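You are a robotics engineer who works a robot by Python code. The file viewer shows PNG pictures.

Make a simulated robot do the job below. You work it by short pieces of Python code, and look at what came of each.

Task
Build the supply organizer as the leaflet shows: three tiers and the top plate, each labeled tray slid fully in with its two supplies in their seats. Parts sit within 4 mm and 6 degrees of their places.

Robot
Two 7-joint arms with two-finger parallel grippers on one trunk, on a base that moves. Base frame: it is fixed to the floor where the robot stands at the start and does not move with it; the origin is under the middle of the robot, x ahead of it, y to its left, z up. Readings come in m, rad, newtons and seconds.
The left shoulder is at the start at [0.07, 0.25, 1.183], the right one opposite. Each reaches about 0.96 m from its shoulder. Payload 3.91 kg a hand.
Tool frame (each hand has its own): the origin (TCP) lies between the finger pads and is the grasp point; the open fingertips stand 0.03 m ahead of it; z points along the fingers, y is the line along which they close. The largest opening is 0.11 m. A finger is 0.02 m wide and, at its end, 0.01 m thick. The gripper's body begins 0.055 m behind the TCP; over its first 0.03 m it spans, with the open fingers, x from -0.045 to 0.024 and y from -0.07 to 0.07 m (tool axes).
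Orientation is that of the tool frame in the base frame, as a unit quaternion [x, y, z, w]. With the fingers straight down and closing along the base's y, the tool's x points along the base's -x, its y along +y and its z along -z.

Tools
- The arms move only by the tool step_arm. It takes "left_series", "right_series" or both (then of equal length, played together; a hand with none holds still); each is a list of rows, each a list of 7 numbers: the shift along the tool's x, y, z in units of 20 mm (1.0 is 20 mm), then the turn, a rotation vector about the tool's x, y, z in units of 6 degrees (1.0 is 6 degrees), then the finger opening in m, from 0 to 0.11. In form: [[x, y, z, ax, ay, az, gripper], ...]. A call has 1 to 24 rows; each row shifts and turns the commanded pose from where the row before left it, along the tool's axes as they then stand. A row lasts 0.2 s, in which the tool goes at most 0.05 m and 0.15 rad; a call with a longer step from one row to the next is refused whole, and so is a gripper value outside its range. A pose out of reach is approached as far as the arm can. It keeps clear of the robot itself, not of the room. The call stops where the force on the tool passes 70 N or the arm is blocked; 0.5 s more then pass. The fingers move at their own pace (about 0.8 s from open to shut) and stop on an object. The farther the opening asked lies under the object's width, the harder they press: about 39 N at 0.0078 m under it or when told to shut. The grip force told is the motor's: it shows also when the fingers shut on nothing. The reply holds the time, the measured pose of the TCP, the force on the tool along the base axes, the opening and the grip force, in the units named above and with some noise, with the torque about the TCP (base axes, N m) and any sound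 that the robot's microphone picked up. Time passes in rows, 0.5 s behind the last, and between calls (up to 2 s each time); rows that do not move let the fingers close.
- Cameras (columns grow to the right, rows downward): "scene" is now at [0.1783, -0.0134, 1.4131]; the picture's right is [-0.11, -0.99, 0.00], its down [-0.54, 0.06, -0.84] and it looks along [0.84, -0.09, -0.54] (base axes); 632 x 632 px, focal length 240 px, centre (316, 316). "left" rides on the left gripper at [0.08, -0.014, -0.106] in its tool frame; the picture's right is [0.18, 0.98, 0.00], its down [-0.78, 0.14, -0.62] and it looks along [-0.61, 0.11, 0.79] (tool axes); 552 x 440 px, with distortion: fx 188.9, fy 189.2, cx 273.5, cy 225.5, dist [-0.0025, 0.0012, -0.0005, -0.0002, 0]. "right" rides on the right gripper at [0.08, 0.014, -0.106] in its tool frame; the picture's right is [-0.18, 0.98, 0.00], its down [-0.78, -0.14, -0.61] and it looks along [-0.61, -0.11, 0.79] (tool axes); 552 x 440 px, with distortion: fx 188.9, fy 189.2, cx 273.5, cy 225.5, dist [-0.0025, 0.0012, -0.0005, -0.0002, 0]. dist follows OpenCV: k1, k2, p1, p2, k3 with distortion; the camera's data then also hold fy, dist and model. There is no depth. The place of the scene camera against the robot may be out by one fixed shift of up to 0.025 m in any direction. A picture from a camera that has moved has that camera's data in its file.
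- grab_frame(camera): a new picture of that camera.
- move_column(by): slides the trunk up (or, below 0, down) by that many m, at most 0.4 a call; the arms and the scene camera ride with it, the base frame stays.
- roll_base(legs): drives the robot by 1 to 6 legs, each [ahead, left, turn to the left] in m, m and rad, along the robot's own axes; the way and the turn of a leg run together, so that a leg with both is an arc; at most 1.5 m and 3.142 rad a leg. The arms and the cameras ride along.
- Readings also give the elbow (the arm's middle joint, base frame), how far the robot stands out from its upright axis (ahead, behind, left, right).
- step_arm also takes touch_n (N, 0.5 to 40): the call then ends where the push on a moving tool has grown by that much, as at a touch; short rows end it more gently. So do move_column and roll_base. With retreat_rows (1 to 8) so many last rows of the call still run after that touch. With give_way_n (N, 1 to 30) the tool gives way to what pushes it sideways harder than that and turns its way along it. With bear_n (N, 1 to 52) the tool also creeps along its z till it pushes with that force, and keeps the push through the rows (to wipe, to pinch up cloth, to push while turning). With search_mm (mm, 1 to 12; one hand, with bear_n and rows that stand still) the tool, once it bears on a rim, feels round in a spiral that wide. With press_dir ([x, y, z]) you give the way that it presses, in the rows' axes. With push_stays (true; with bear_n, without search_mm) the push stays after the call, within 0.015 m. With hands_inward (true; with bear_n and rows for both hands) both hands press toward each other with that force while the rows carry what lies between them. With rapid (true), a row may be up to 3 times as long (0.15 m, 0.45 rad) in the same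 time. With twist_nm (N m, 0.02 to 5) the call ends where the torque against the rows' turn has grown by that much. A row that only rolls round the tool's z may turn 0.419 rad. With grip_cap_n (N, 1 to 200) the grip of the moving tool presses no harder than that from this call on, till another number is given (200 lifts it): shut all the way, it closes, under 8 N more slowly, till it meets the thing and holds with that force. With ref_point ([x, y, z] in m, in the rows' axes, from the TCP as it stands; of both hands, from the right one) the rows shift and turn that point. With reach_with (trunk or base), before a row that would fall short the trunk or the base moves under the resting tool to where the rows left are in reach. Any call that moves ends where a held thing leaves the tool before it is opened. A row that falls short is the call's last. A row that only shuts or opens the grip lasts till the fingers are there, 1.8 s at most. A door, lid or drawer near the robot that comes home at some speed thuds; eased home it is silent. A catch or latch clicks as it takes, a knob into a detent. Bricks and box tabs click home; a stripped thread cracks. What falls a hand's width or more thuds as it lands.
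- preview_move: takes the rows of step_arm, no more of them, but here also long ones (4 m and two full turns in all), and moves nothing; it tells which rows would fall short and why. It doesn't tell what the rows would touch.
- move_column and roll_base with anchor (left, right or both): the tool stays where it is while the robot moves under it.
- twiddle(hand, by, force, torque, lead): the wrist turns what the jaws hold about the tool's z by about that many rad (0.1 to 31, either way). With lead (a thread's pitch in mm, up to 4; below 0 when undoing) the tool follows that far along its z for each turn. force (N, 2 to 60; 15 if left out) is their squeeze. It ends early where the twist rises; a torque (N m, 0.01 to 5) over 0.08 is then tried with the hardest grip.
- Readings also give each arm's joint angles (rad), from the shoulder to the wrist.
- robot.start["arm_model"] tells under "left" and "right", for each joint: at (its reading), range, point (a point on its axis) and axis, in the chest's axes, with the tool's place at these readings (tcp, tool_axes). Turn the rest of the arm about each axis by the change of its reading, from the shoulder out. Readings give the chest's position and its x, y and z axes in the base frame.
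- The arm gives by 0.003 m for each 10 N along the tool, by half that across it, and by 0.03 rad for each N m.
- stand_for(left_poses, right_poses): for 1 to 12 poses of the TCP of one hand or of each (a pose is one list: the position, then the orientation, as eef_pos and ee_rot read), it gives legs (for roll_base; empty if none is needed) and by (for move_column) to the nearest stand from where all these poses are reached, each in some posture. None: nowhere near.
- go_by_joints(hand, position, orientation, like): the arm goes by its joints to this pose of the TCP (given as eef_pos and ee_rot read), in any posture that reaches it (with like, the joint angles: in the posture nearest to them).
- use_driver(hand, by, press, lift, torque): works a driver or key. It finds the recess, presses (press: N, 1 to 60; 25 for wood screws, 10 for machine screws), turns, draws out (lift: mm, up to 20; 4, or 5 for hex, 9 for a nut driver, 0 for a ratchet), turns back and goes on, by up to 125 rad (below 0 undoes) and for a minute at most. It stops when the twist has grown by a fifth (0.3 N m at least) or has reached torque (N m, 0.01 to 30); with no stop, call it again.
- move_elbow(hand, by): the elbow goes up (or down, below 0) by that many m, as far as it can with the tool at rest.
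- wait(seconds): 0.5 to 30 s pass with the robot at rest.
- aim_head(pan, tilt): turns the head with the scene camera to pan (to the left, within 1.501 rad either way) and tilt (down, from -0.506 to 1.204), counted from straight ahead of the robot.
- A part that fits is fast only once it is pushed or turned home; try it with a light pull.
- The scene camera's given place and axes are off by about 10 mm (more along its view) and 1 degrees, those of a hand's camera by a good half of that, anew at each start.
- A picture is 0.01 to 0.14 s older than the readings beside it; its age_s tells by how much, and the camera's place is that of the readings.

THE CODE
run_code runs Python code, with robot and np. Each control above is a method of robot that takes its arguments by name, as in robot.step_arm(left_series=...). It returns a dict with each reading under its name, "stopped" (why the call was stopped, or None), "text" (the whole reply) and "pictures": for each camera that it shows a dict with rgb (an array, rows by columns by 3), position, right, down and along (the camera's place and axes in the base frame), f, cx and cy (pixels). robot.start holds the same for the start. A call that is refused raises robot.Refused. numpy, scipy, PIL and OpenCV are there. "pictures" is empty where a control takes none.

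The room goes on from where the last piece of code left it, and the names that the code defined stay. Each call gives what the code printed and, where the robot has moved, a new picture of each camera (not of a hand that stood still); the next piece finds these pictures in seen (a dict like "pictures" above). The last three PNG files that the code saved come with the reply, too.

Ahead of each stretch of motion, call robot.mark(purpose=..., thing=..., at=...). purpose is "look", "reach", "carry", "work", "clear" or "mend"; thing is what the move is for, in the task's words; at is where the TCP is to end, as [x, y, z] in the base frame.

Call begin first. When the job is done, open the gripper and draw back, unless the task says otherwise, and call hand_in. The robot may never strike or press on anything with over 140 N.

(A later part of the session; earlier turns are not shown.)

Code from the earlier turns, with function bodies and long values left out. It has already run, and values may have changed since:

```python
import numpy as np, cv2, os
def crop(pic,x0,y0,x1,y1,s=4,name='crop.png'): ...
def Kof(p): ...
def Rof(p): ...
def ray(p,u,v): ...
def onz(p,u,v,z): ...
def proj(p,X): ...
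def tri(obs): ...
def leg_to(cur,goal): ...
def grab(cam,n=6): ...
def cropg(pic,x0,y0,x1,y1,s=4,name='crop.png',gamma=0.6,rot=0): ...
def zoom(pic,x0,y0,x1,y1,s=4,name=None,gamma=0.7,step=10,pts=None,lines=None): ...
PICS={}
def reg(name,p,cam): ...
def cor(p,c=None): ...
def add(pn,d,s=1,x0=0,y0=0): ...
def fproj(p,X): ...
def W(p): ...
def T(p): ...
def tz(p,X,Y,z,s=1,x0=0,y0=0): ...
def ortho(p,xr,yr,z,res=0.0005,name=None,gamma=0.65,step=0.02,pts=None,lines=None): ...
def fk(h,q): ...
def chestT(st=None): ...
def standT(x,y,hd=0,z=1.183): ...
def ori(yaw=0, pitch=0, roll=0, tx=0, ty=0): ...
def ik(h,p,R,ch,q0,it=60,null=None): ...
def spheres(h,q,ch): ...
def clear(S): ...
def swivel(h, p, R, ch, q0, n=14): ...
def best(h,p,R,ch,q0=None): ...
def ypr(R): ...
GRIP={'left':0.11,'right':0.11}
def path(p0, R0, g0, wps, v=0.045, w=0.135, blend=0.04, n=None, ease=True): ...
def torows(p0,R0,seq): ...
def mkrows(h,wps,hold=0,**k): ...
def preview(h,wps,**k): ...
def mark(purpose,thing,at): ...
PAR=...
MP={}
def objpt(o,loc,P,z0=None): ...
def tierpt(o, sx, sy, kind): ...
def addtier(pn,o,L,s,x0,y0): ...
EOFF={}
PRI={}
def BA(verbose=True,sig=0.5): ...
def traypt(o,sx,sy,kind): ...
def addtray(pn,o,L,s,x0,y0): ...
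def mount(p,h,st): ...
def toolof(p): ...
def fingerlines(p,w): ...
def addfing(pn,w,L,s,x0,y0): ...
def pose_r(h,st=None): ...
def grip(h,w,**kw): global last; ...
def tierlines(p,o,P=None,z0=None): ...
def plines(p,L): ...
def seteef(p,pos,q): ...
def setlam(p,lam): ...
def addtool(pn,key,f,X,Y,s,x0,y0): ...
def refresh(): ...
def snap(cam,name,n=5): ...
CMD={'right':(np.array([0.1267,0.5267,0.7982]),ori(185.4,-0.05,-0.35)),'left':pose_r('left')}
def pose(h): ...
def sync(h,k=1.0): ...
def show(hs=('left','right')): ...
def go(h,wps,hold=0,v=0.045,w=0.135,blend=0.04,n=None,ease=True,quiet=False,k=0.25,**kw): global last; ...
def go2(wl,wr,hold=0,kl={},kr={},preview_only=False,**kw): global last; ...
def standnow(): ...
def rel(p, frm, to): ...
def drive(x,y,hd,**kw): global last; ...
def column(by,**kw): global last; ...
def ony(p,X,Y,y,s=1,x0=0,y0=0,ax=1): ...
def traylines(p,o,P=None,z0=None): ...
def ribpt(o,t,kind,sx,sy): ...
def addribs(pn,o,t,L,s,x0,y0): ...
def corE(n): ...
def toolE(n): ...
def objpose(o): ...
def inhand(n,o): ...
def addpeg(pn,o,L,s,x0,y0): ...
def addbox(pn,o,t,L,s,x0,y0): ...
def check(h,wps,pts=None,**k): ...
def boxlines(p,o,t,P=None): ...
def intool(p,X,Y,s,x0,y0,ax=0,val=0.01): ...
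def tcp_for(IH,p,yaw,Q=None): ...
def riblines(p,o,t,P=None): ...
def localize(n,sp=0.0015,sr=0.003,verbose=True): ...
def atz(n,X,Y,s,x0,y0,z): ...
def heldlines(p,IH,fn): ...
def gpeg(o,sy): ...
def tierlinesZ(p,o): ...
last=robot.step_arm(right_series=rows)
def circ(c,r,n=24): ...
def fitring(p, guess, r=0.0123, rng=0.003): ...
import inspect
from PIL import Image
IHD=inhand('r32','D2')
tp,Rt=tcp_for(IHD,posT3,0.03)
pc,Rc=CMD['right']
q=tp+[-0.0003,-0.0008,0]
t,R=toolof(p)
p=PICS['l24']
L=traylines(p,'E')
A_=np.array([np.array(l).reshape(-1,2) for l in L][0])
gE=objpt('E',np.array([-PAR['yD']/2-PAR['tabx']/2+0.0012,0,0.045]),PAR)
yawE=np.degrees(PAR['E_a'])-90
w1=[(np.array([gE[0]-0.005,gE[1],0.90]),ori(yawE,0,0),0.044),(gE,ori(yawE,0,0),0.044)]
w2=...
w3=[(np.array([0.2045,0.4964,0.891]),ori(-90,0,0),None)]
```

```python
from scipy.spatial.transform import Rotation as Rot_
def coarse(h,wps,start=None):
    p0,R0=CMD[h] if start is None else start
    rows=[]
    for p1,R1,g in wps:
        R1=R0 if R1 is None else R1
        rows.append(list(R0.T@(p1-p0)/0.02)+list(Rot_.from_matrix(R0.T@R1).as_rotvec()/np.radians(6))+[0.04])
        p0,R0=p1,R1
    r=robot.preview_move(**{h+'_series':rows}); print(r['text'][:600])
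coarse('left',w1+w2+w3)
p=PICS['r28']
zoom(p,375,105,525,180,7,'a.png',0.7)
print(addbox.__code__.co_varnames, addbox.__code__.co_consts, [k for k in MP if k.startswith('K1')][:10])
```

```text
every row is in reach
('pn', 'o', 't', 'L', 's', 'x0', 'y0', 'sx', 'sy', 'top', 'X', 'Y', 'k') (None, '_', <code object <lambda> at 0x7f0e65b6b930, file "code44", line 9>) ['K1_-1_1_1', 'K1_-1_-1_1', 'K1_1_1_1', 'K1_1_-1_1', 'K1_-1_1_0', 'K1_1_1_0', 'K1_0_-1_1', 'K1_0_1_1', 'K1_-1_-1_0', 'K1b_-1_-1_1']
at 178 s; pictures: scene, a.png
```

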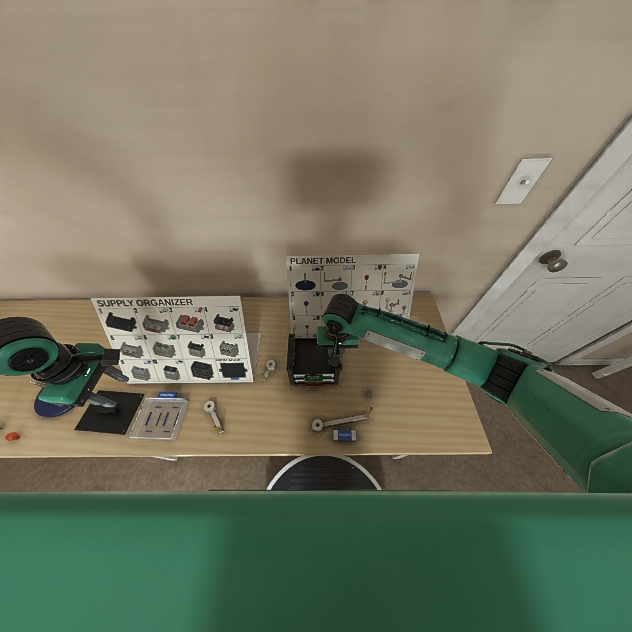

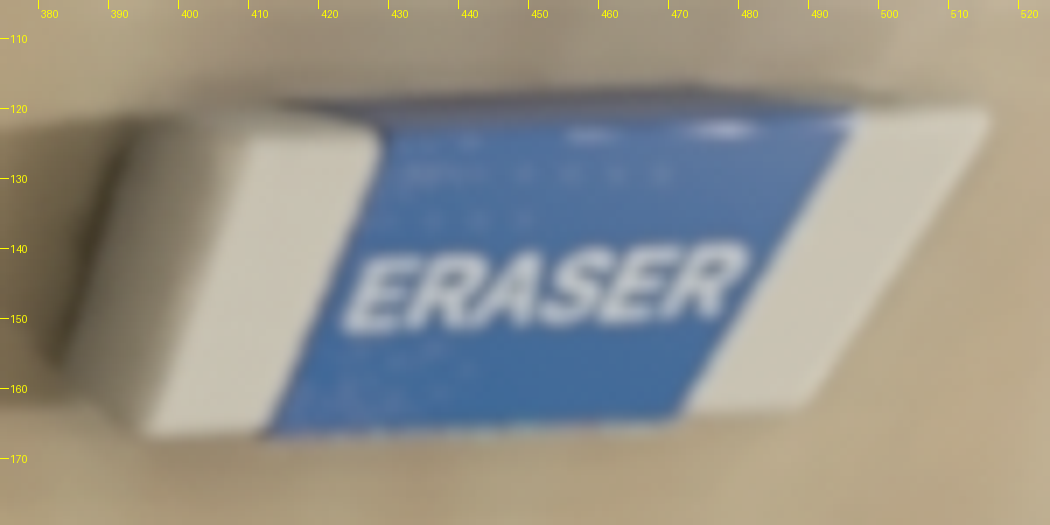

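```python
PAR.update({'eL':0.064,'eW':0.026,'eH':0.016,'R2_x':0.358,'R2_y':0.0741,'R2_a':np.radians(-18.3)})
addbox('r26','R2','e',[(1,-1,1,222,167),(-1,-1,1,903,141),(-1,1,1,787,436),(1,1,1,159,463)],9,345,90)
addbox('r28','R2','e',[(1,-1,1,240,135),(-1,-1,1,998,105),(-1,1,1,806,410),(1,1,1,138,437),(1,-1,0,135,118),(1,1,0,48,385)],7,375,105)
import io,contextlib
def BAq():
    with contextlib.redirect_stdout(io.StringIO()): BA(False)
def pp(*pre): print({k:round(v,4) for k,v in PAR.items() if any(k.startswith(q) for q in pre)})
BAq(); pp('R2','eL','eW','eH','zt')
e2=np.array([PAR['R2_x'],PAR['R2_y'],0.797]); yaw2=np.degrees(PAR['R2_a'])
pc,Rc=CMD['right']
wr=[(np.array([pc[0],pc[1],0.935]),None,0.040),(np.array([0.275,0.25,0.935]),None,0.044),(np.array([e2[0]-0.01,e2[1]+0.005,0.89]),ori(yaw2,0,0),0.044),(np.array([e2[0],e2[1],0.85]),ori(yaw2,0,0),0.044)]
check('right',wr+[(e2,None,None)],blend=0.025)
wl=[(np.array([gE[0]-0.01,gE[1],0.90]),ori(yawE,0,0),0.040),(np.array([gE[0],gE[1],0.85]),ori(yawE,0,0),0.040)]
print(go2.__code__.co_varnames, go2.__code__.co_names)
```

```text
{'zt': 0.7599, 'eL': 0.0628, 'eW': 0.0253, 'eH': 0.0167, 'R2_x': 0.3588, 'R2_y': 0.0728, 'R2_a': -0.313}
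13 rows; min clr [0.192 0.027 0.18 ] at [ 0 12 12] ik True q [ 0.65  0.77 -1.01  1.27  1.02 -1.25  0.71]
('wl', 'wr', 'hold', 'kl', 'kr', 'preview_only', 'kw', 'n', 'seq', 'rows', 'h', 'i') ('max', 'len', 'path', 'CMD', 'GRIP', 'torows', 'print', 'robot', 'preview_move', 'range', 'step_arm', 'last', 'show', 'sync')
at 178 s; pictures: none, as the robot has not moved
```

```python
mark('clear','third tier',[pc[0],pc[1],0.935])
r=grip('right',0.038)
mark('reach','ERASERS tray (left hand) and eraser (right hand)',gE)
r=go2(wl,wr,hold=1,kr=dict(blend=0.025))
snap('right','r36'); snap('left','l25'); snap('scene','s10')
p=PICS['l25']; zoom(p,200,40,480,260,4,'a.png',0.8,lines=traylines(p,'E'))
p=PICS['r36']; zoom(p,200,100,350,240,6,'b.png',0.8,lines=boxlines(p,'R2','e'))
ps=PICS['s10']; zoom(ps,275,320,355,395,12,'c.png',0.5)
```

```text
right p [0.2619 0.4279 0.8814] ypr [-0.07 -0.03  0.25] err mm [-0.1 -0.2  0.2] w 0.0385 gf 0.1 F [-0.5  0.   0. ] M [0.02 0.02 0.  ] q [ 0.73  0.37 -1.23  1.71  0.8  -1.63  1.17] elb [0.104 0.093 1.062] clr [0.19  0.156 0.277]
  meanF [-0.15  0.03  0.17]
t 178.8 stopped None ["right joints allow a turn about the tool's z of: [2.618, -4.538]"] chest [-0.22   0.472  1.342]
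left p [0.1642 0.9582 0.8507] ypr [88.23 -0.    0.  ] err mm [-0.2  1.9  0.7] w 0.041 gf 0.0 F [ 0.9  0.1 -1. ] M [ 0.03 -0.02 -0.02] q [ 0.3   1.35 -0.99  1.85  1.12 -1.    2.1 ] elb [-0.111  1.106  1.248] clr [0.05  0.382 0.353]
right p [0.3605 0.0742 0.8526] ypr [-17.88   0.16  -0.17] err mm [1.7 1.4 2.6] w 0.0434 gf 0.1 F [0.8 0.  0.1] M [ 0.03 -0.06 -0.01] q [ 0.67  0.84 -0.98  1.42  1.04 -1.35  0.76] elb [ 0.027 -0.068  1.132] clr [0.549 0.055 0.183]
t 182.4 stopped None ["left joints allow a turn about the tool's z of: [5.061, -0.873]", "right joints allow a turn about the tool's z of: [3.316, -3.84]"] chest [-0.22   0.469  1.344]
at 182 s; pictures: scene, right, left, a.png, b.png, c.png
```

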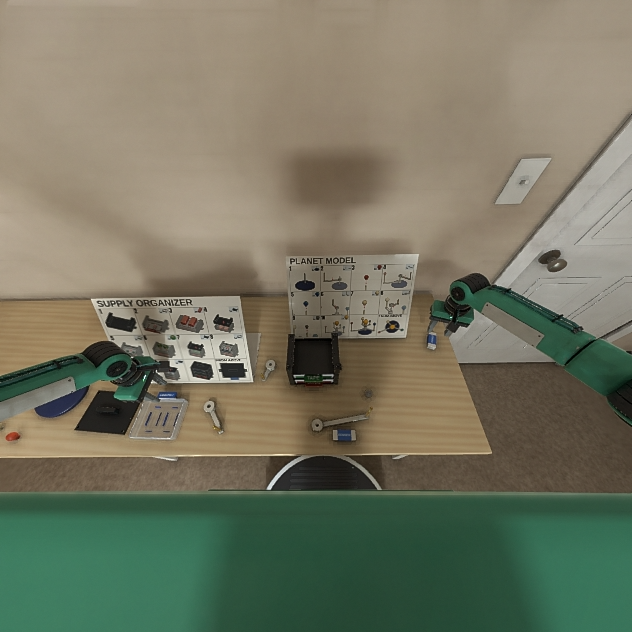

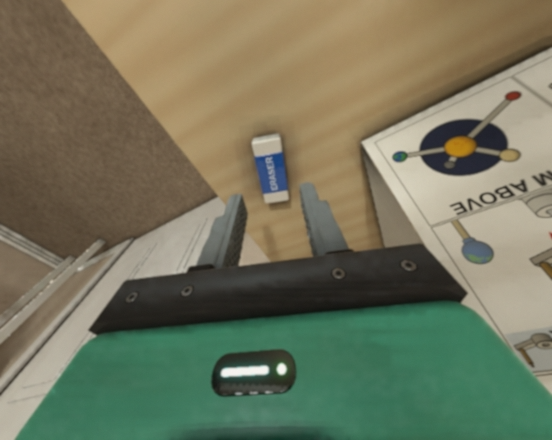

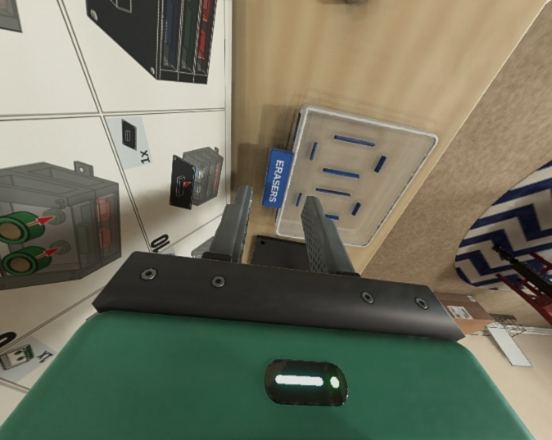

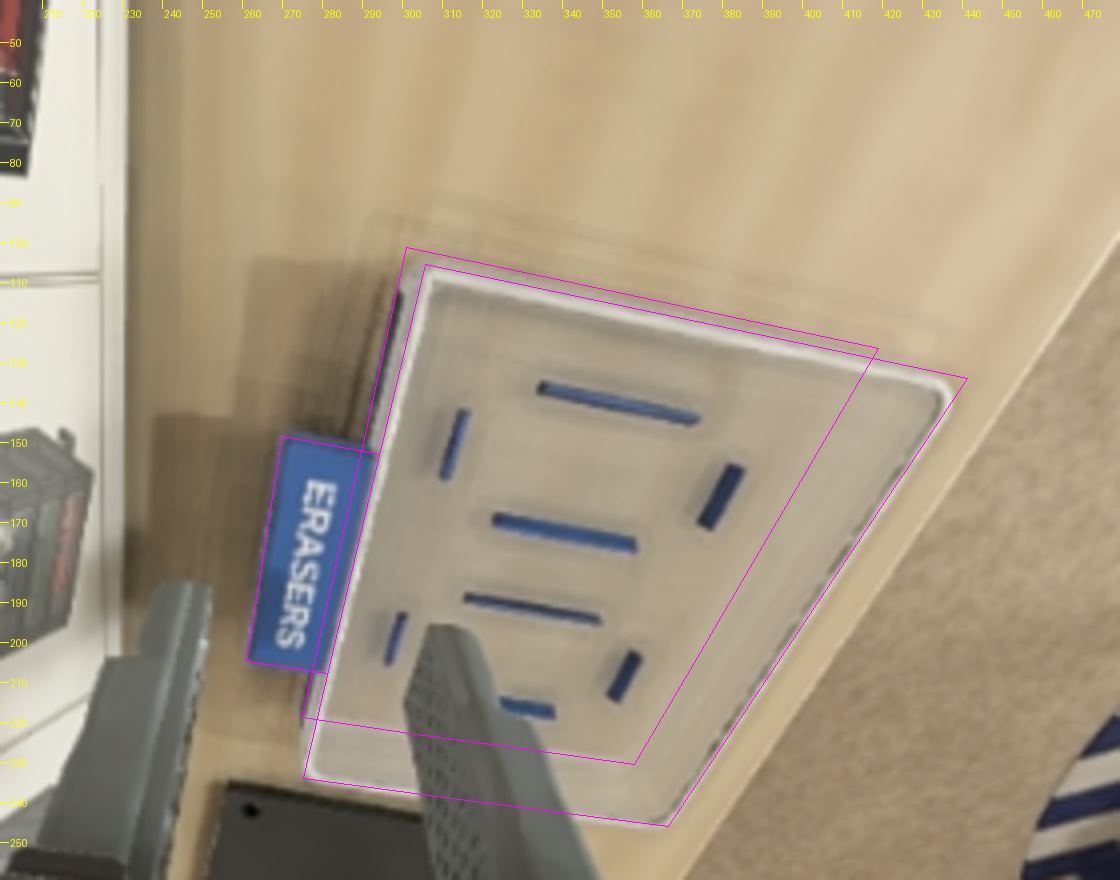

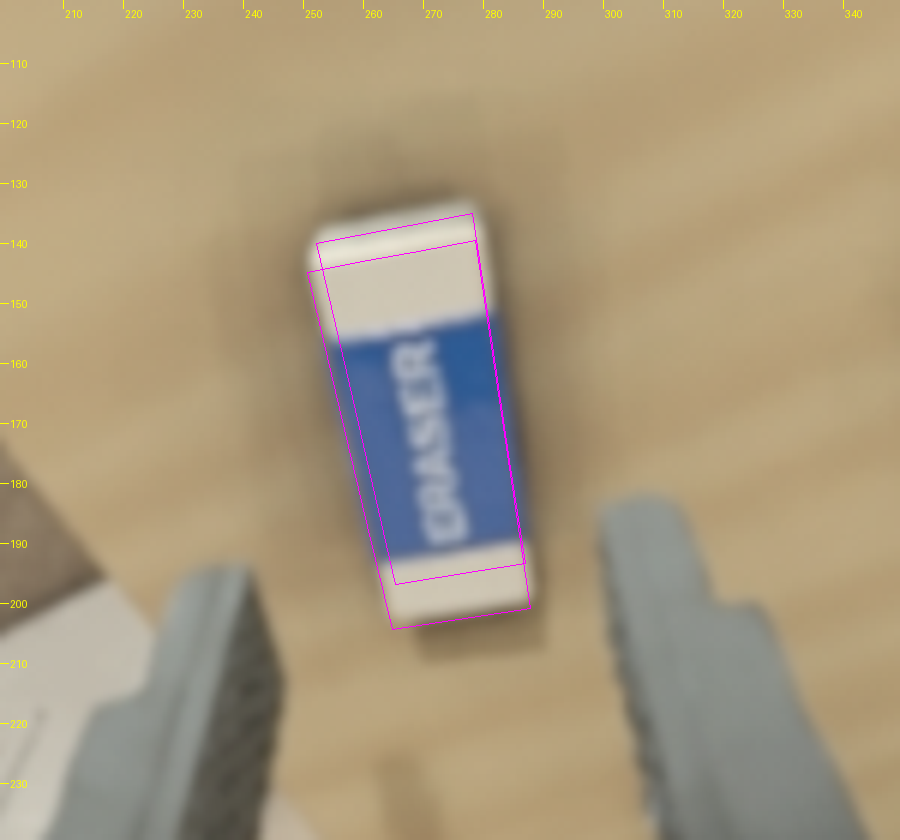

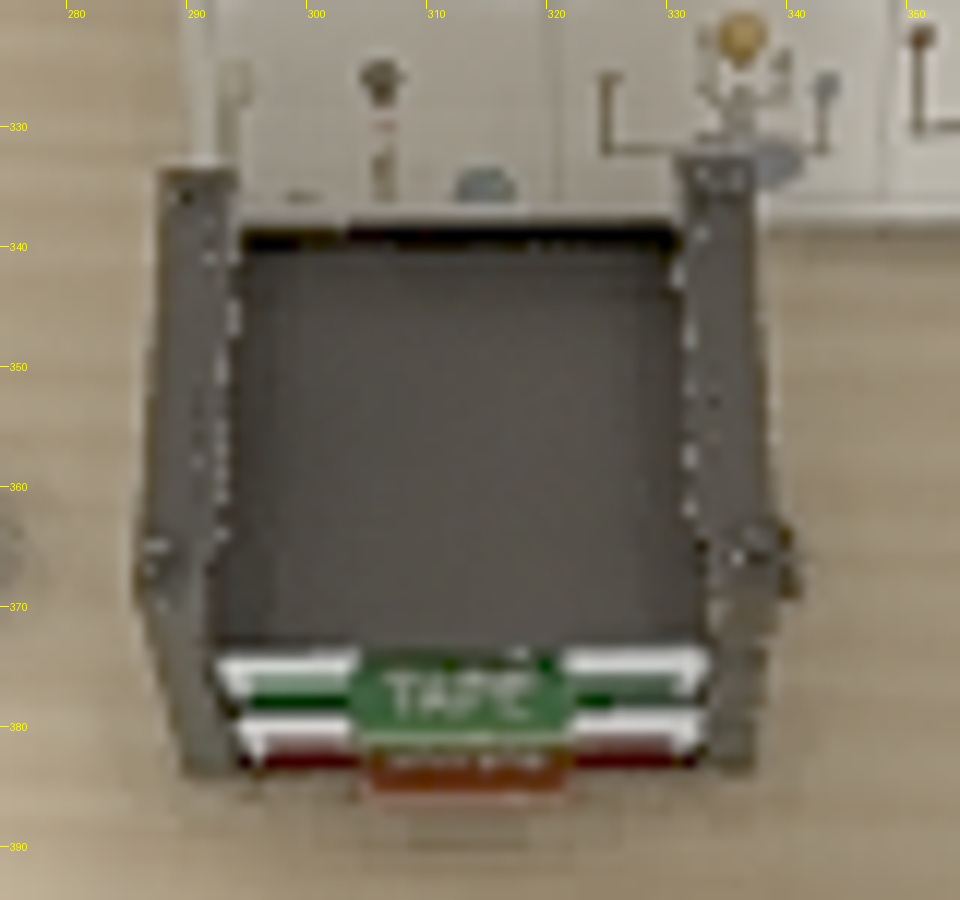

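```python
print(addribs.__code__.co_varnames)
PAR.update({'e_ro':0.042,'e_ri':0.011,'e_rl':0.019,'e_re':0.034,'e_ry':0.027})
for k in 'xya': PAR['E2_'+k]=PAR['E_'+k]
addribs('l25','E2','e',[('o',-1,1,539,387),('o',1,1,700,419),('i',-1,1,493,519),('i',1,1,638,546),('i',-1,-1,464,597),('i',1,-1,602,621),('o',1,-1,556,712),('e',-1,1,455.5,445),('e',1,1,721,497),('e',-1,-1,396,638.5),('e',1,-1,624.5,677)],4,200,40)
addribs('l24','E2','e',[('o',-1,1,511,144),('o',1,1,625,165),('i',-1,1,497,243),('i',1,1,605,262),('i',-1,-1,490,309),('i',1,-1,591,325),('o',-1,-1,476,391),('o',1,-1,574,406),('e',-1,1,459,186),('e',1,1,656,221),('e',-1,-1,442,343),('e',1,-1,621,372)],5,170,90)
addtray('l25','E2',[(-1,1,'tab',283,433),(-1,-1,'tab',247,662)],4,200,40)
BAq(); pp('E2','E_','e_','zt','ribz')
p=PICS['l25']; zoom(p,240,80,460,260,5,'a.png',0.8,lines=traylines(p,'E2')+riblines(p,'E2','e'))
```

```text
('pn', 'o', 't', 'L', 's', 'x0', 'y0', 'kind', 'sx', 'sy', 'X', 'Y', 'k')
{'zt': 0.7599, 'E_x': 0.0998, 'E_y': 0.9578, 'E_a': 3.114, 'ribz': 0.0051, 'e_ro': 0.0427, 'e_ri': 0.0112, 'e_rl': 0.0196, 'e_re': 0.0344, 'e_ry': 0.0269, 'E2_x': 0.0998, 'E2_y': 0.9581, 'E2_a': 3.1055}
at 182 s; pictures: a.png
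```

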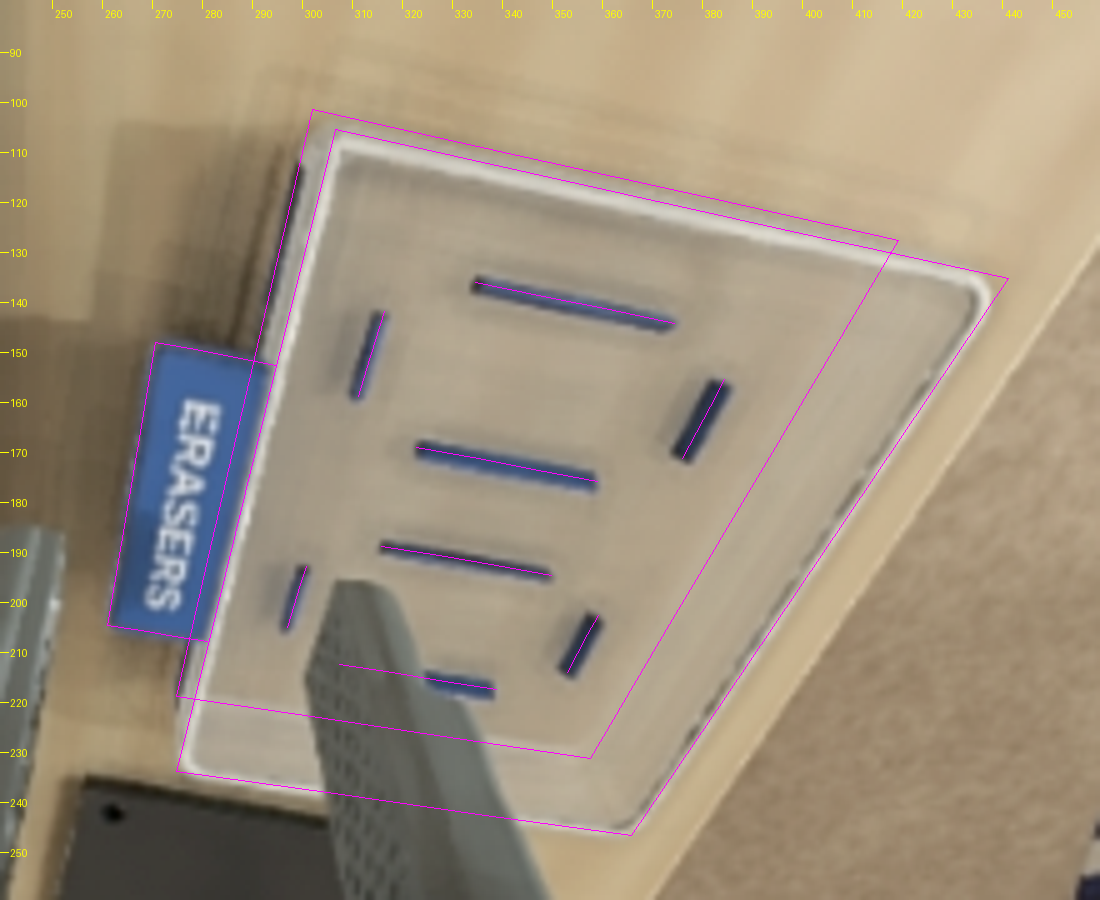

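```python
gE=objpt('E2',np.array([-PAR['yD']/2-PAR['tabx']/2+0.0012,0,0.045]),PAR); gE[2]=0.8045; yawE=np.degrees(PAR['E2_a'])-90; print(gE,yawE)
mark('reach','ERASERS tray',gE)
r=go('left',[(np.array([gE[0],gE[1],0.83]),ori(yawE,0,0),0.039),(gE,ori(yawE,0,0),0.039)],hold=1,v=0.02)
r=grip('left',0.0,grip_cap_n=200)
snap('left','l26'); p=PICS['l26']
zoom(p,230,70,520,300,4,'a.png',0.8,lines=traylines(p,'E2')+riblines(p,'E2','e'))
```

```text
[0.1643 0.9558 0.8045] 87.93023063546849
left p [0.1631 0.9567 0.804 ] ypr [88.23 -0.11  0.02] err mm [-1.1  0.9 -0.5] w 0.0391 gf 0.2 F [-0.5 -0.4  0.2] M [ 0.03 -0.02 -0.01] q [ 0.28  1.27 -1.01  1.75  1.07 -0.96  2.08] elb [-0.1    1.095  1.214] clr [0.027 0.365 0.353]
t 183.6 stopped None ["left joints allow a turn about the tool's z of: [5.061, -0.873]"] chest [-0.22   0.469  1.344]
left p [0.1632 0.9558 0.8043] ypr [87.78 -0.11  0.02] err mm [-0.8 -0.2 -0.1] w 0.0218 gf 38.2 F [-0.1  0.5  0.2] M [ 0.01 -0.    0.  ] q [ 0.28  1.27 -1.01  1.75  1.07 -0.96  2.07] elb [-0.102  1.095  1.217] clr [0.027 0.366 0.353]
  meanF [-0.1   0.3   0.08]
t 184.1 stopped None ["left joints allow a turn about the tool's z of: [5.061, -0.873]"] chest [-0.22   0.469  1.344]
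at 184 s; pictures: scene, left, a.png
```

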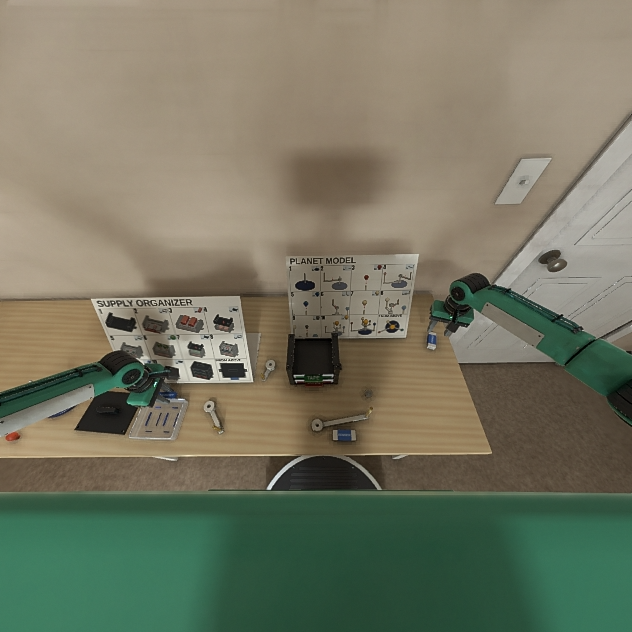

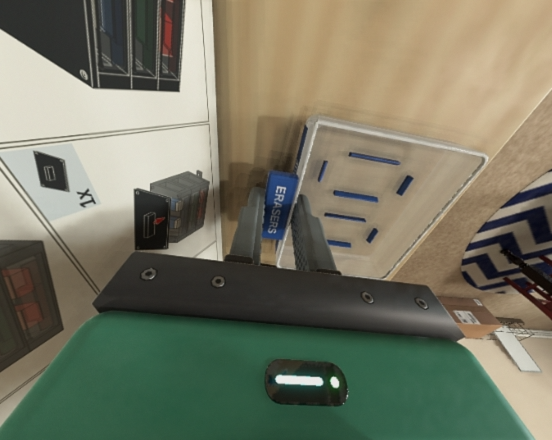

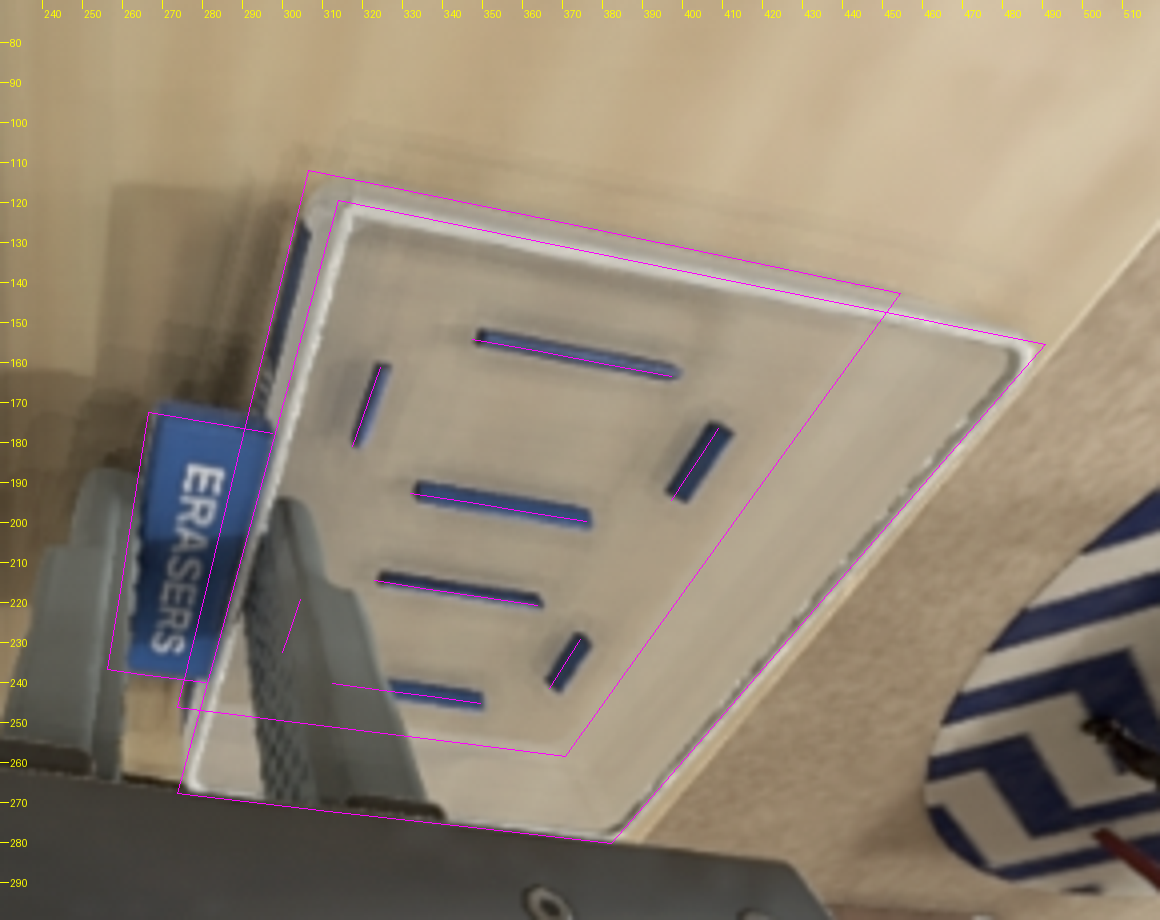

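```python
for k in 'xya': PAR['E3_'+k]=PAR['E2_'+k]
addribs('l26','E3','e',[('o',-1,1,476,337),('o',1,1,682,374),('i',-1,1,414,490),('i',1,1,592,519),('i',-1,-1,377,577),('i',1,-1,543,601),('o',1,-1,485,701),('e',-1,1,370,405),('e',1,1,699,462),('e',1,-1,568.5,663)],4,230,70)
BAq(); pp('E2','E3','e_','zt','ribz','T2','G3','C3')
IHE=inhand('l26','E3'); print(IHE)
zT3=0.8408
posE=np.array([0.264,0.4966,zT3+0.005])
home,Rh=tcp_for(IHE,posE,0.0); print(home,Rh)
start=home+[-0.124,0,0]
pc,Rc=CMD['left']
w2=[(np.array([pc[0]-0.008,pc[1],0.885]),None,None),(np.array([0.125,0.89,0.94]),ori(62,0,0),None),(np.array([0.075,0.70,0.945]),ori(-15,0,0),None),(np.array([start[0]-0.004,0.53,0.93]),ori(-83,0,0),None),(start+[-0.002,0,0.001],Rh,None)]
cor=np.array([IHE[0]+IHE[1]@np.array([sx*0.056,sy*0.063,z]) for sx in(-1,1) for sy in (-1,1) for z in (0,0.029)])
check('left',w2,pts=cor,w=0.147,blend=0.03)
seq=path(CMD['left'],GRIP['left'],w2,w=0.147,blend=0.03) if False else None
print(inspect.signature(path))
```

```text
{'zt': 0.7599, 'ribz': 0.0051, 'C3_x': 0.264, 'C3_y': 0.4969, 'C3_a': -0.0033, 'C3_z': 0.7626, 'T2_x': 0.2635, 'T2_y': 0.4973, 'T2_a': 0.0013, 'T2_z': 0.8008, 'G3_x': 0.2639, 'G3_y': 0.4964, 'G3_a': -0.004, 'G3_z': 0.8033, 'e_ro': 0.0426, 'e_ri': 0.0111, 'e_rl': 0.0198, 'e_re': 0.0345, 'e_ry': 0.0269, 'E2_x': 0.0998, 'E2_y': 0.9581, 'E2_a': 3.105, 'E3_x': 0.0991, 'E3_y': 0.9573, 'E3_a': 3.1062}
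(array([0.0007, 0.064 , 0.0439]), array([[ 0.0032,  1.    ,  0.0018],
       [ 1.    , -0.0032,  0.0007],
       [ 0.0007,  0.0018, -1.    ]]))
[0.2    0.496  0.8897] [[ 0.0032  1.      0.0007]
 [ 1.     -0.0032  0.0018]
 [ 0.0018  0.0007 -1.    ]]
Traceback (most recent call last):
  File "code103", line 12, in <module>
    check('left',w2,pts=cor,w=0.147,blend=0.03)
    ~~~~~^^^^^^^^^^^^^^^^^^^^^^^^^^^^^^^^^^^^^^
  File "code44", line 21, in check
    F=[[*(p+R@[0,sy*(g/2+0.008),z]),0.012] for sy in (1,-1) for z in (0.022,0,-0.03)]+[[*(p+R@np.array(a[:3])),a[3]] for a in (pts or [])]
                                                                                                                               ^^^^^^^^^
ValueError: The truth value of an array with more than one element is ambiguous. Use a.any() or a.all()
at 184 s; pictures: none, as the robot has not moved
```

```python
corl=[[*c,0.002] for c in cor]
check('left',w2,pts=corl,w=0.147,blend=0.03)
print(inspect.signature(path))
seq=path(CMD['left'],w2,GRIP['left'],w=0.147,blend=0.03) if False else None
coarse('left',w2+[(home,Rh,None)])
```

```text
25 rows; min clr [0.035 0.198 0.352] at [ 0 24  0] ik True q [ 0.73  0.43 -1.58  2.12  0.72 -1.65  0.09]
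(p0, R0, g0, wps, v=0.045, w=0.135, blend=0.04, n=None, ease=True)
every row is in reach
at 184 s; pictures: scene
```

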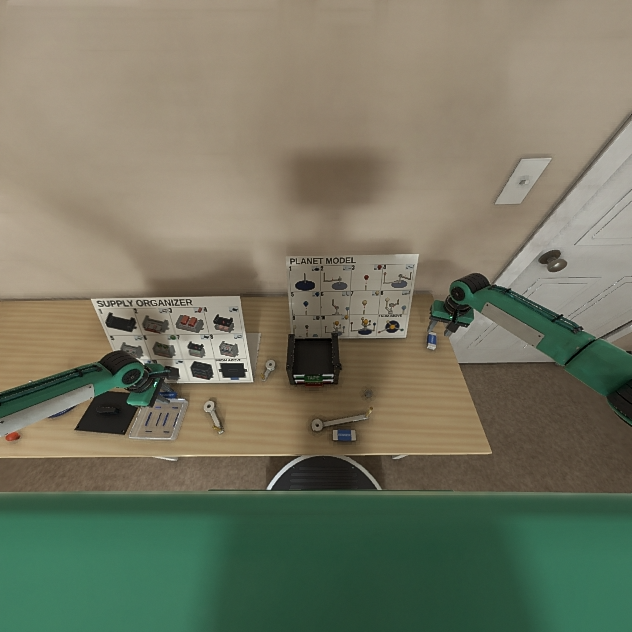

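```python
w2=[(np.array([pc[0]-0.008,pc[1],0.885]),ori(78,0,0),None),(np.array([0.125,0.89,0.94]),ori(52,0,0),None),(np.array([0.075,0.70,0.945]),ori(-18,0,0),None),(np.array([start[0]-0.004,0.53,0.93]),ori(-78,0,0),None),(start+[-0.002,0,0.001],Rh,None)]
seq=path(*CMD['left'],GRIP['left'],w2,w=0.148,blend=0.03)
for s_ in seq:
    P_=s_[0]+cor@s_[1].T
    print(np.round(s_[0],3),'maxX %.3f minz %.3f Y %.3f..%.3f'%(P_[:,0].max(),P_[:,2].min(),P_[:,1].min(),P_[:,1].max()))
```

```text
[0.162 0.956 0.826] maxX 0.159 minz 0.782 Y 0.893..1.028
[0.157 0.955 0.869] maxX 0.160 minz 0.825 Y 0.894..1.037
[0.149 0.942 0.897] maxX 0.160 minz 0.853 Y 0.884..1.037
[0.139 0.921 0.914] maxX 0.159 minz 0.870 Y 0.867..1.029
[0.13  0.899 0.932] maxX 0.158 minz 0.888 Y 0.851..1.018
[0.122 0.878 0.94 ] maxX 0.158 minz 0.896 Y 0.836..1.005
[0.116 0.855 0.941] maxX 0.159 minz 0.897 Y 0.821..0.987
[0.11  0.832 0.942] maxX 0.159 minz 0.897 Y 0.807..0.967
[0.104 0.81  0.942] maxX 0.159 minz 0.898 Y 0.793..0.944
[0.098 0.787 0.943] maxX 0.157 minz 0.899 Y 0.779..0.919
[0.092 0.764 0.943] maxX 0.153 minz 0.899 Y 0.766..0.890
[0.086 0.742 0.944] maxX 0.154 minz 0.900 Y 0.747..0.864
[0.08  0.719 0.944] maxX 0.164 minz 0.900 Y 0.715..0.849
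[0.075 0.696 0.944] maxX 0.174 minz 0.900 Y 0.683..0.830
[0.075 0.673 0.943] maxX 0.185 minz 0.898 Y 0.651..0.808
[0.074 0.649 0.941] maxX 0.195 minz 0.896 Y 0.619..0.784
[0.074 0.625 0.938] maxX 0.202 minz 0.894 Y 0.588..0.756
[0.073 0.602 0.936] maxX 0.207 minz 0.892 Y 0.557..0.725
[0.073 0.578 0.934] maxX 0.208 minz 0.890 Y 0.527..0.692
[0.072 0.555 0.932] maxX 0.207 minz 0.888 Y 0.499..0.657
[0.072 0.531 0.926] maxX 0.203 minz 0.882 Y 0.472..0.619
[0.073 0.508 0.904] maxX 0.198 minz 0.860 Y 0.446..0.580
[0.074 0.496 0.891] maxX 0.194 minz 0.847 Y 0.434..0.560
at 184 s; pictures: none, as the robot has not moved
```

```python
w2=[(np.array([pc[0]-0.008,pc[1],0.885]),ori(78,0,0),None),(np.array([0.125,0.89,0.94]),ori(52,0,0),None),(np.array([0.068,0.70,0.945]),ori(-18,0,0),None),(np.array([start[0]-0.013,0.53,0.932]),ori(-79,0,0),None),(start+[-0.003,0,0.001],Rh,None)]
coarse('left',w2)
mark('carry','ERASERS tray',home)
r=go('left',w2,hold=1,w=0.148,blend=0.03)
snap('left','l27'); snap('scene','s11'); p=PICS['l27']
for k,v in zip('xyaz',(0.263,0.4963,0.0,zT3)): PAR['T3_'+k]=v
zoom(p,230,70,552,300,3,'a.png',0.7,lines=heldlines(p,IHE,traylines)+tierlines(p,'T3'))
zoom(p,400,120,552,300,6,'b.png',0.55)
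```

```text
every row is in reach
left p [0.0718 0.4955 0.8906] ypr [-90.35   0.11  -0.02] err mm [-1.2 -0.6 -0.1] w 0.0218 gf 39.1 F [ 0.4 -0.1 -1.5] M [-0.03  0.07  0.  ] q [ 0.72  0.43 -1.59  2.13  0.72 -1.66  0.1 ] elb [0.095 0.864 1.064] clr [0.187 0.292 0.44 ]
t 189.4 stopped None ["left joints allow a turn about the tool's z of: [3.84, -4.014]"] chest [-0.219  0.467  1.342]
Traceback (most recent call last):
  File "code106", line 7, in <module>
    zoom(p,230,70,552,300,3,'a.png',0.7,lines=heldlines(p,IHE,traylines)+tierlines(p,'T3'))
                                              ~~~~~~~~~^^^^^^^^^^^^^^^^^
  File "code62", line 16, in heldlines
    t,R=toolof(p); c=t+R@IH[0]; Q=R@IH[1]; P=dict(PAR); P.update(H_x=c[0],H_y=c[1],H_z=c[2],H_a=np.arctan2(Q[1,0],Q[0,0])); return fn(p,'H',P)
                                                                                                                                   ~~^^^^^^^^^
  File "code36", line 6, in traylines
    return plines(p,[[objpt(o,q,P,z0) for q in l] for l in L])
  File "code24", line 14, in plines
    c=cor(p); out=[]
TypeError: 'numpy.ndarray' object is not callable
at 189 s; pictures: scene, left
```

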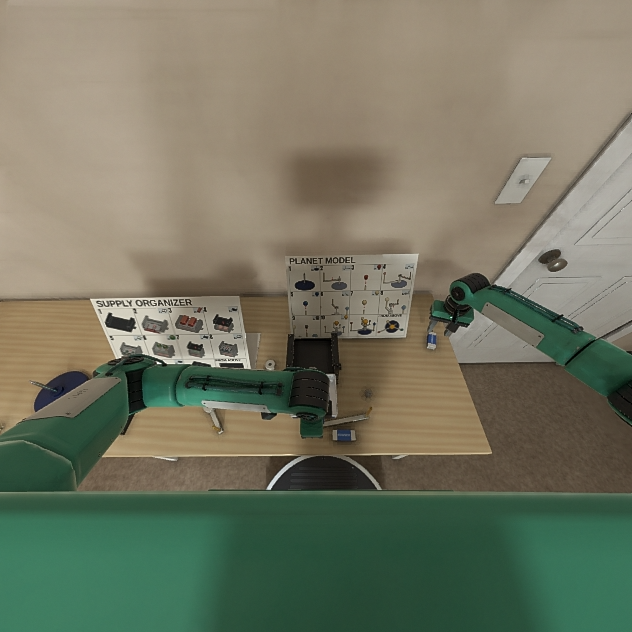

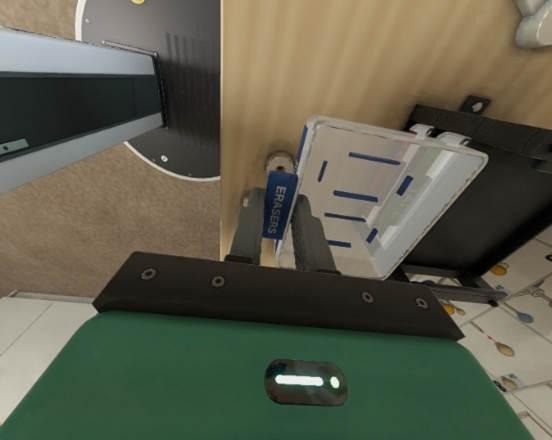

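```python
import linecache,re
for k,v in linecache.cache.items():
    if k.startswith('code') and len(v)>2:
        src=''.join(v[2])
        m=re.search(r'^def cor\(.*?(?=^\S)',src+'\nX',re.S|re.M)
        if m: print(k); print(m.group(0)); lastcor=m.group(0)
```

```text
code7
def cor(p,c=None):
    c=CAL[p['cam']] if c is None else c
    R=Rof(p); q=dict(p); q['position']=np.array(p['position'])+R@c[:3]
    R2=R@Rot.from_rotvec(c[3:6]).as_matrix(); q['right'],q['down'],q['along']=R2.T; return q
at 189 s; pictures: none, as the robot has not moved
```

```python
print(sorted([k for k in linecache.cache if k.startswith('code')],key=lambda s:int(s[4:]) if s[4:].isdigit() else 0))
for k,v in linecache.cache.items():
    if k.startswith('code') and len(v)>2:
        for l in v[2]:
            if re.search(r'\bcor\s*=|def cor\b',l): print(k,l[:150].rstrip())
exec(lastcor,globals())
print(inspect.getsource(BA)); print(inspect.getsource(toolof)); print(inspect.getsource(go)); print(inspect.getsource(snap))
```

```text
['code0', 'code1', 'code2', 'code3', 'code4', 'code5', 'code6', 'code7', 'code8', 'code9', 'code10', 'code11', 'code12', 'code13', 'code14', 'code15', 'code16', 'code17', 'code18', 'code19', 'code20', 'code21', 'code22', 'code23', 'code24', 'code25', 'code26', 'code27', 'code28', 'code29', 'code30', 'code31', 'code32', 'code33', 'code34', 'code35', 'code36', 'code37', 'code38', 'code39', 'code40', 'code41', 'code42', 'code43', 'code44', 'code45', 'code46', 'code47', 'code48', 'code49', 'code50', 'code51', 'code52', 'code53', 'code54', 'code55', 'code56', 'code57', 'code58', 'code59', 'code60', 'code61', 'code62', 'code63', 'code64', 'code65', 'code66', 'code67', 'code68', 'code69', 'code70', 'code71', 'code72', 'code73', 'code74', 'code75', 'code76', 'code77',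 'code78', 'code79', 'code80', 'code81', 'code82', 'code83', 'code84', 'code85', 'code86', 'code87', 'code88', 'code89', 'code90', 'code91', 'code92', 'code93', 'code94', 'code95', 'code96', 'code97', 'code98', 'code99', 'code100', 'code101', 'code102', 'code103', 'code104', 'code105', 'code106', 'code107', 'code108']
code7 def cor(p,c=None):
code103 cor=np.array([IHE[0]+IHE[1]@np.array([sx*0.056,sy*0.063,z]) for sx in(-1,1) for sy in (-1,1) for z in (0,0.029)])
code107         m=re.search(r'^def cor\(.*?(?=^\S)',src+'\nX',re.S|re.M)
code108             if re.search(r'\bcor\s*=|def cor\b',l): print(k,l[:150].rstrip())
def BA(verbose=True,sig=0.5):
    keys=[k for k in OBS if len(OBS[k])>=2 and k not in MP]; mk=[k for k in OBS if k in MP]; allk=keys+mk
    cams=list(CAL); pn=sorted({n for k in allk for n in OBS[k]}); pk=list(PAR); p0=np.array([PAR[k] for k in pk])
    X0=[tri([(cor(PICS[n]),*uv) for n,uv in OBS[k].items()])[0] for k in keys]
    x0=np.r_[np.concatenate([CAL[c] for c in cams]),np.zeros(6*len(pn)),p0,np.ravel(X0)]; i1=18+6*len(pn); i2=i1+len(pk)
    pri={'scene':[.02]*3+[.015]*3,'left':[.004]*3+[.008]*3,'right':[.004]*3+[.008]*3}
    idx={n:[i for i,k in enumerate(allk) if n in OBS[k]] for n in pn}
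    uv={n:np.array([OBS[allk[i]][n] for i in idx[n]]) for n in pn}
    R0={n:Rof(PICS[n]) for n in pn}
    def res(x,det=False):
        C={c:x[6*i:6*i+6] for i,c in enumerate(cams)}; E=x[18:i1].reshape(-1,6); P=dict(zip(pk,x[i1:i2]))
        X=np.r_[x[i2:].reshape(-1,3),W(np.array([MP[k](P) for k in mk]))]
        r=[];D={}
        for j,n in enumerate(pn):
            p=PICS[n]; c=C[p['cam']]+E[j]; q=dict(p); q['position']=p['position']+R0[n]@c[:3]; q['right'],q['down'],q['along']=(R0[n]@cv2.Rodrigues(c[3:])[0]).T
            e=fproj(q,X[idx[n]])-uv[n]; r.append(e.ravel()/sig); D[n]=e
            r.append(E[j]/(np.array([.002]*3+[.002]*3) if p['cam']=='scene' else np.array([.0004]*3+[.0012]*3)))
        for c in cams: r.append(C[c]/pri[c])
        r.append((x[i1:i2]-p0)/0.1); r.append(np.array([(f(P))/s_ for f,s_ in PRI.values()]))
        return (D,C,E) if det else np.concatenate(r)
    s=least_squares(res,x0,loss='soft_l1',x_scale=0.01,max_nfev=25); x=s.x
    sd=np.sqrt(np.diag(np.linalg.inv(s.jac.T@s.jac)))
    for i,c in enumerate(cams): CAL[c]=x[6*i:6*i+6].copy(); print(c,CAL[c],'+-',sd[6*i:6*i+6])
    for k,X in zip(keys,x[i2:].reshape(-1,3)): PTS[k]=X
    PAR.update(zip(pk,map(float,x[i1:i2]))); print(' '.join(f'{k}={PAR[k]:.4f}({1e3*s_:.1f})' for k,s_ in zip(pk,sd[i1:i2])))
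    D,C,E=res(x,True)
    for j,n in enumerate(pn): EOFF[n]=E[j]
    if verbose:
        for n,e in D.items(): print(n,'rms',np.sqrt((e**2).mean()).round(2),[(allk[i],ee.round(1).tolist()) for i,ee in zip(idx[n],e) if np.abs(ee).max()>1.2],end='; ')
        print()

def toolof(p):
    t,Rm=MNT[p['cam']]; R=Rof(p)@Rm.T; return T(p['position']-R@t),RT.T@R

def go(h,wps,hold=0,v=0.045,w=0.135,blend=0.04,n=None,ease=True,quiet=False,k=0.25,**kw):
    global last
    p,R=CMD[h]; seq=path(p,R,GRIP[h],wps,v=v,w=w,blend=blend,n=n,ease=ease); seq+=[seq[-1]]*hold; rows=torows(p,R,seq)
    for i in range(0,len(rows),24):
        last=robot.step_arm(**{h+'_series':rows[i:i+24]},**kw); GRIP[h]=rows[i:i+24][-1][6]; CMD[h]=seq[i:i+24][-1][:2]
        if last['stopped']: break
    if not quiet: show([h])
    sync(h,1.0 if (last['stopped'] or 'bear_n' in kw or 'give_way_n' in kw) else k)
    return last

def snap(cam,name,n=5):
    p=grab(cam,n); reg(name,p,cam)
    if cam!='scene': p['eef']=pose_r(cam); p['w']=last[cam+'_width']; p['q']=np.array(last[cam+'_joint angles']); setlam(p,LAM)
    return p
at 189 s; pictures: none, as the robot has not moved
```

```python
p=PICS['l27']
zoom(p,230,70,552,320,3,'a.png',0.7,lines=heldlines(p,IHE,traylines)+heldlines(p,IHE,lambda p,o,P:riblines(p,o,'e',P))+tierlines(p,'T3'))
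zoom(p,400,90,552,200,7,'b.png',0.5)
zoom(p,370,220,552,320,6,'c.png',0.5)
```

```text
at 189 s; pictures: a.png, b.png, c.png
```

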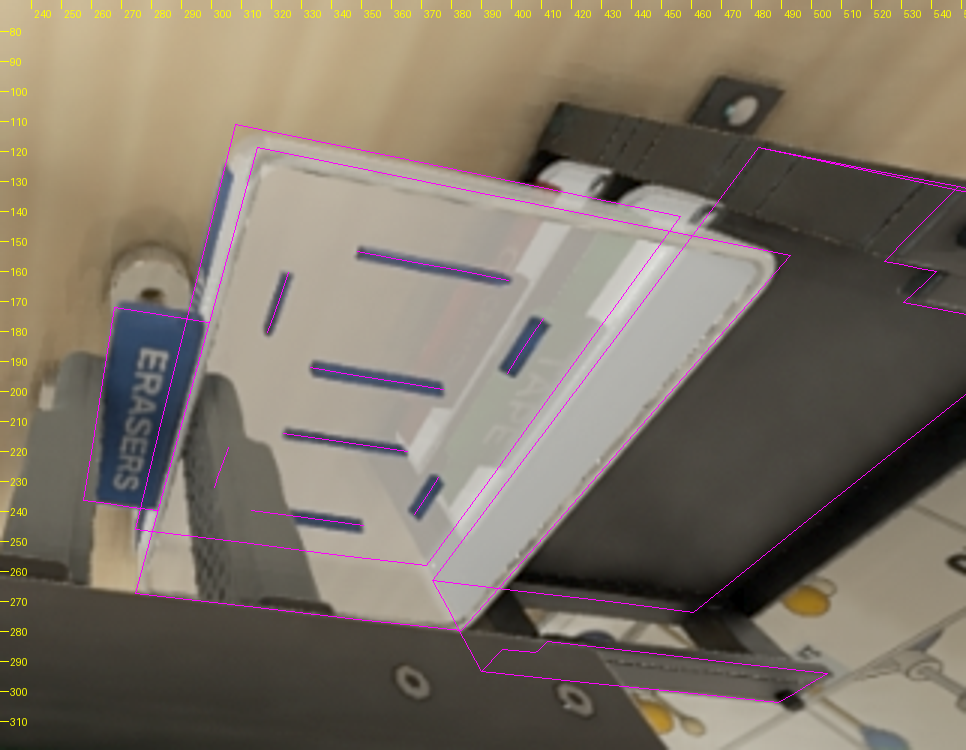

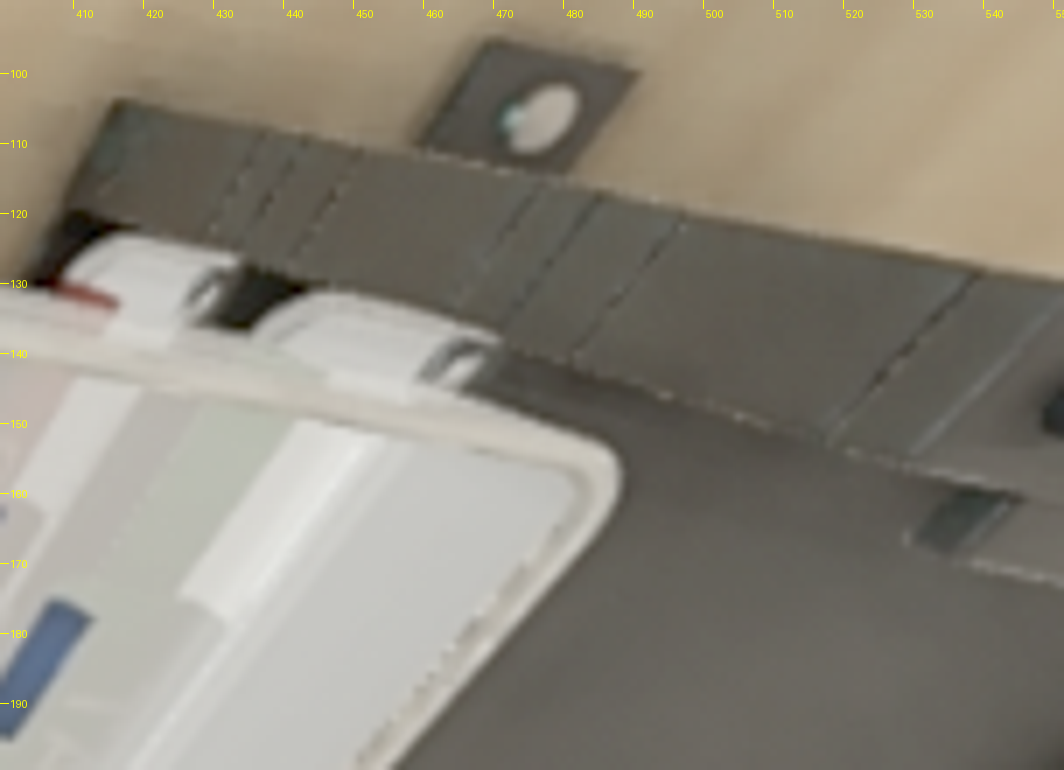

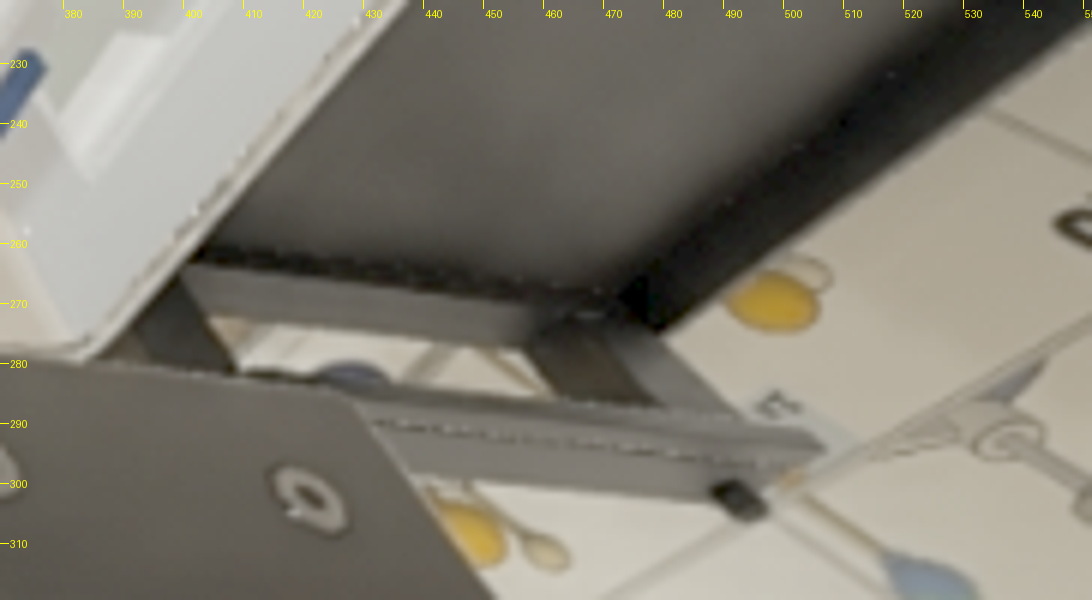

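```python
addtier('l27','T3',[(-1,1,'ti',908,455),(-1,1,'bo',600,193),(-1,1,'lip',965,556)],7,400,90)
addpeg('l27','T3',[(1,-1,752,508)],6,370,220)
addtier('l27','B',[(-1,1,'bo',116,98)],7,400,90)
addtier('l27','T2',[(-1,1,'bo',308,138),(-1,1,'to',600,193)],7,400,90)
PRI['T3z']=(lambda P:P['T3_z']-P['T2_z']-P['tH'],0.0003)
BAq(); pp('T3','T2','B_','zt')
t,R=toolof(p); print('tray',t+R@IHE[0], np.degrees(np.arctan2((R@IHE[1])[1,0],(R@IHE[1])[0,0])), EOFF['l27'])
zoom(p,370,90,552,320,4,'a.png',0.5,lines=tierlines(p,'T3')+tierlines(p,'B'))
```

```text
{'zt': 0.7598, 'B_x': 0.2631, 'B_y': 0.4974, 'B_a': 0.0001, 'T2_x': 0.2635, 'T2_y': 0.4973, 'T2_a': 0.0014, 'T2_z': 0.8006, 'T3_x': 0.264, 'T3_y': 0.4975, 'T3_a': 0.0017, 'T3_z': 0.8411}
tray [0.1359 0.4953 0.8471] -0.13130192924083026 [-0.0001  0.0001  0.0001 -0.0003 -0.0001  0.0001]
at 189 s; pictures: a.png
```

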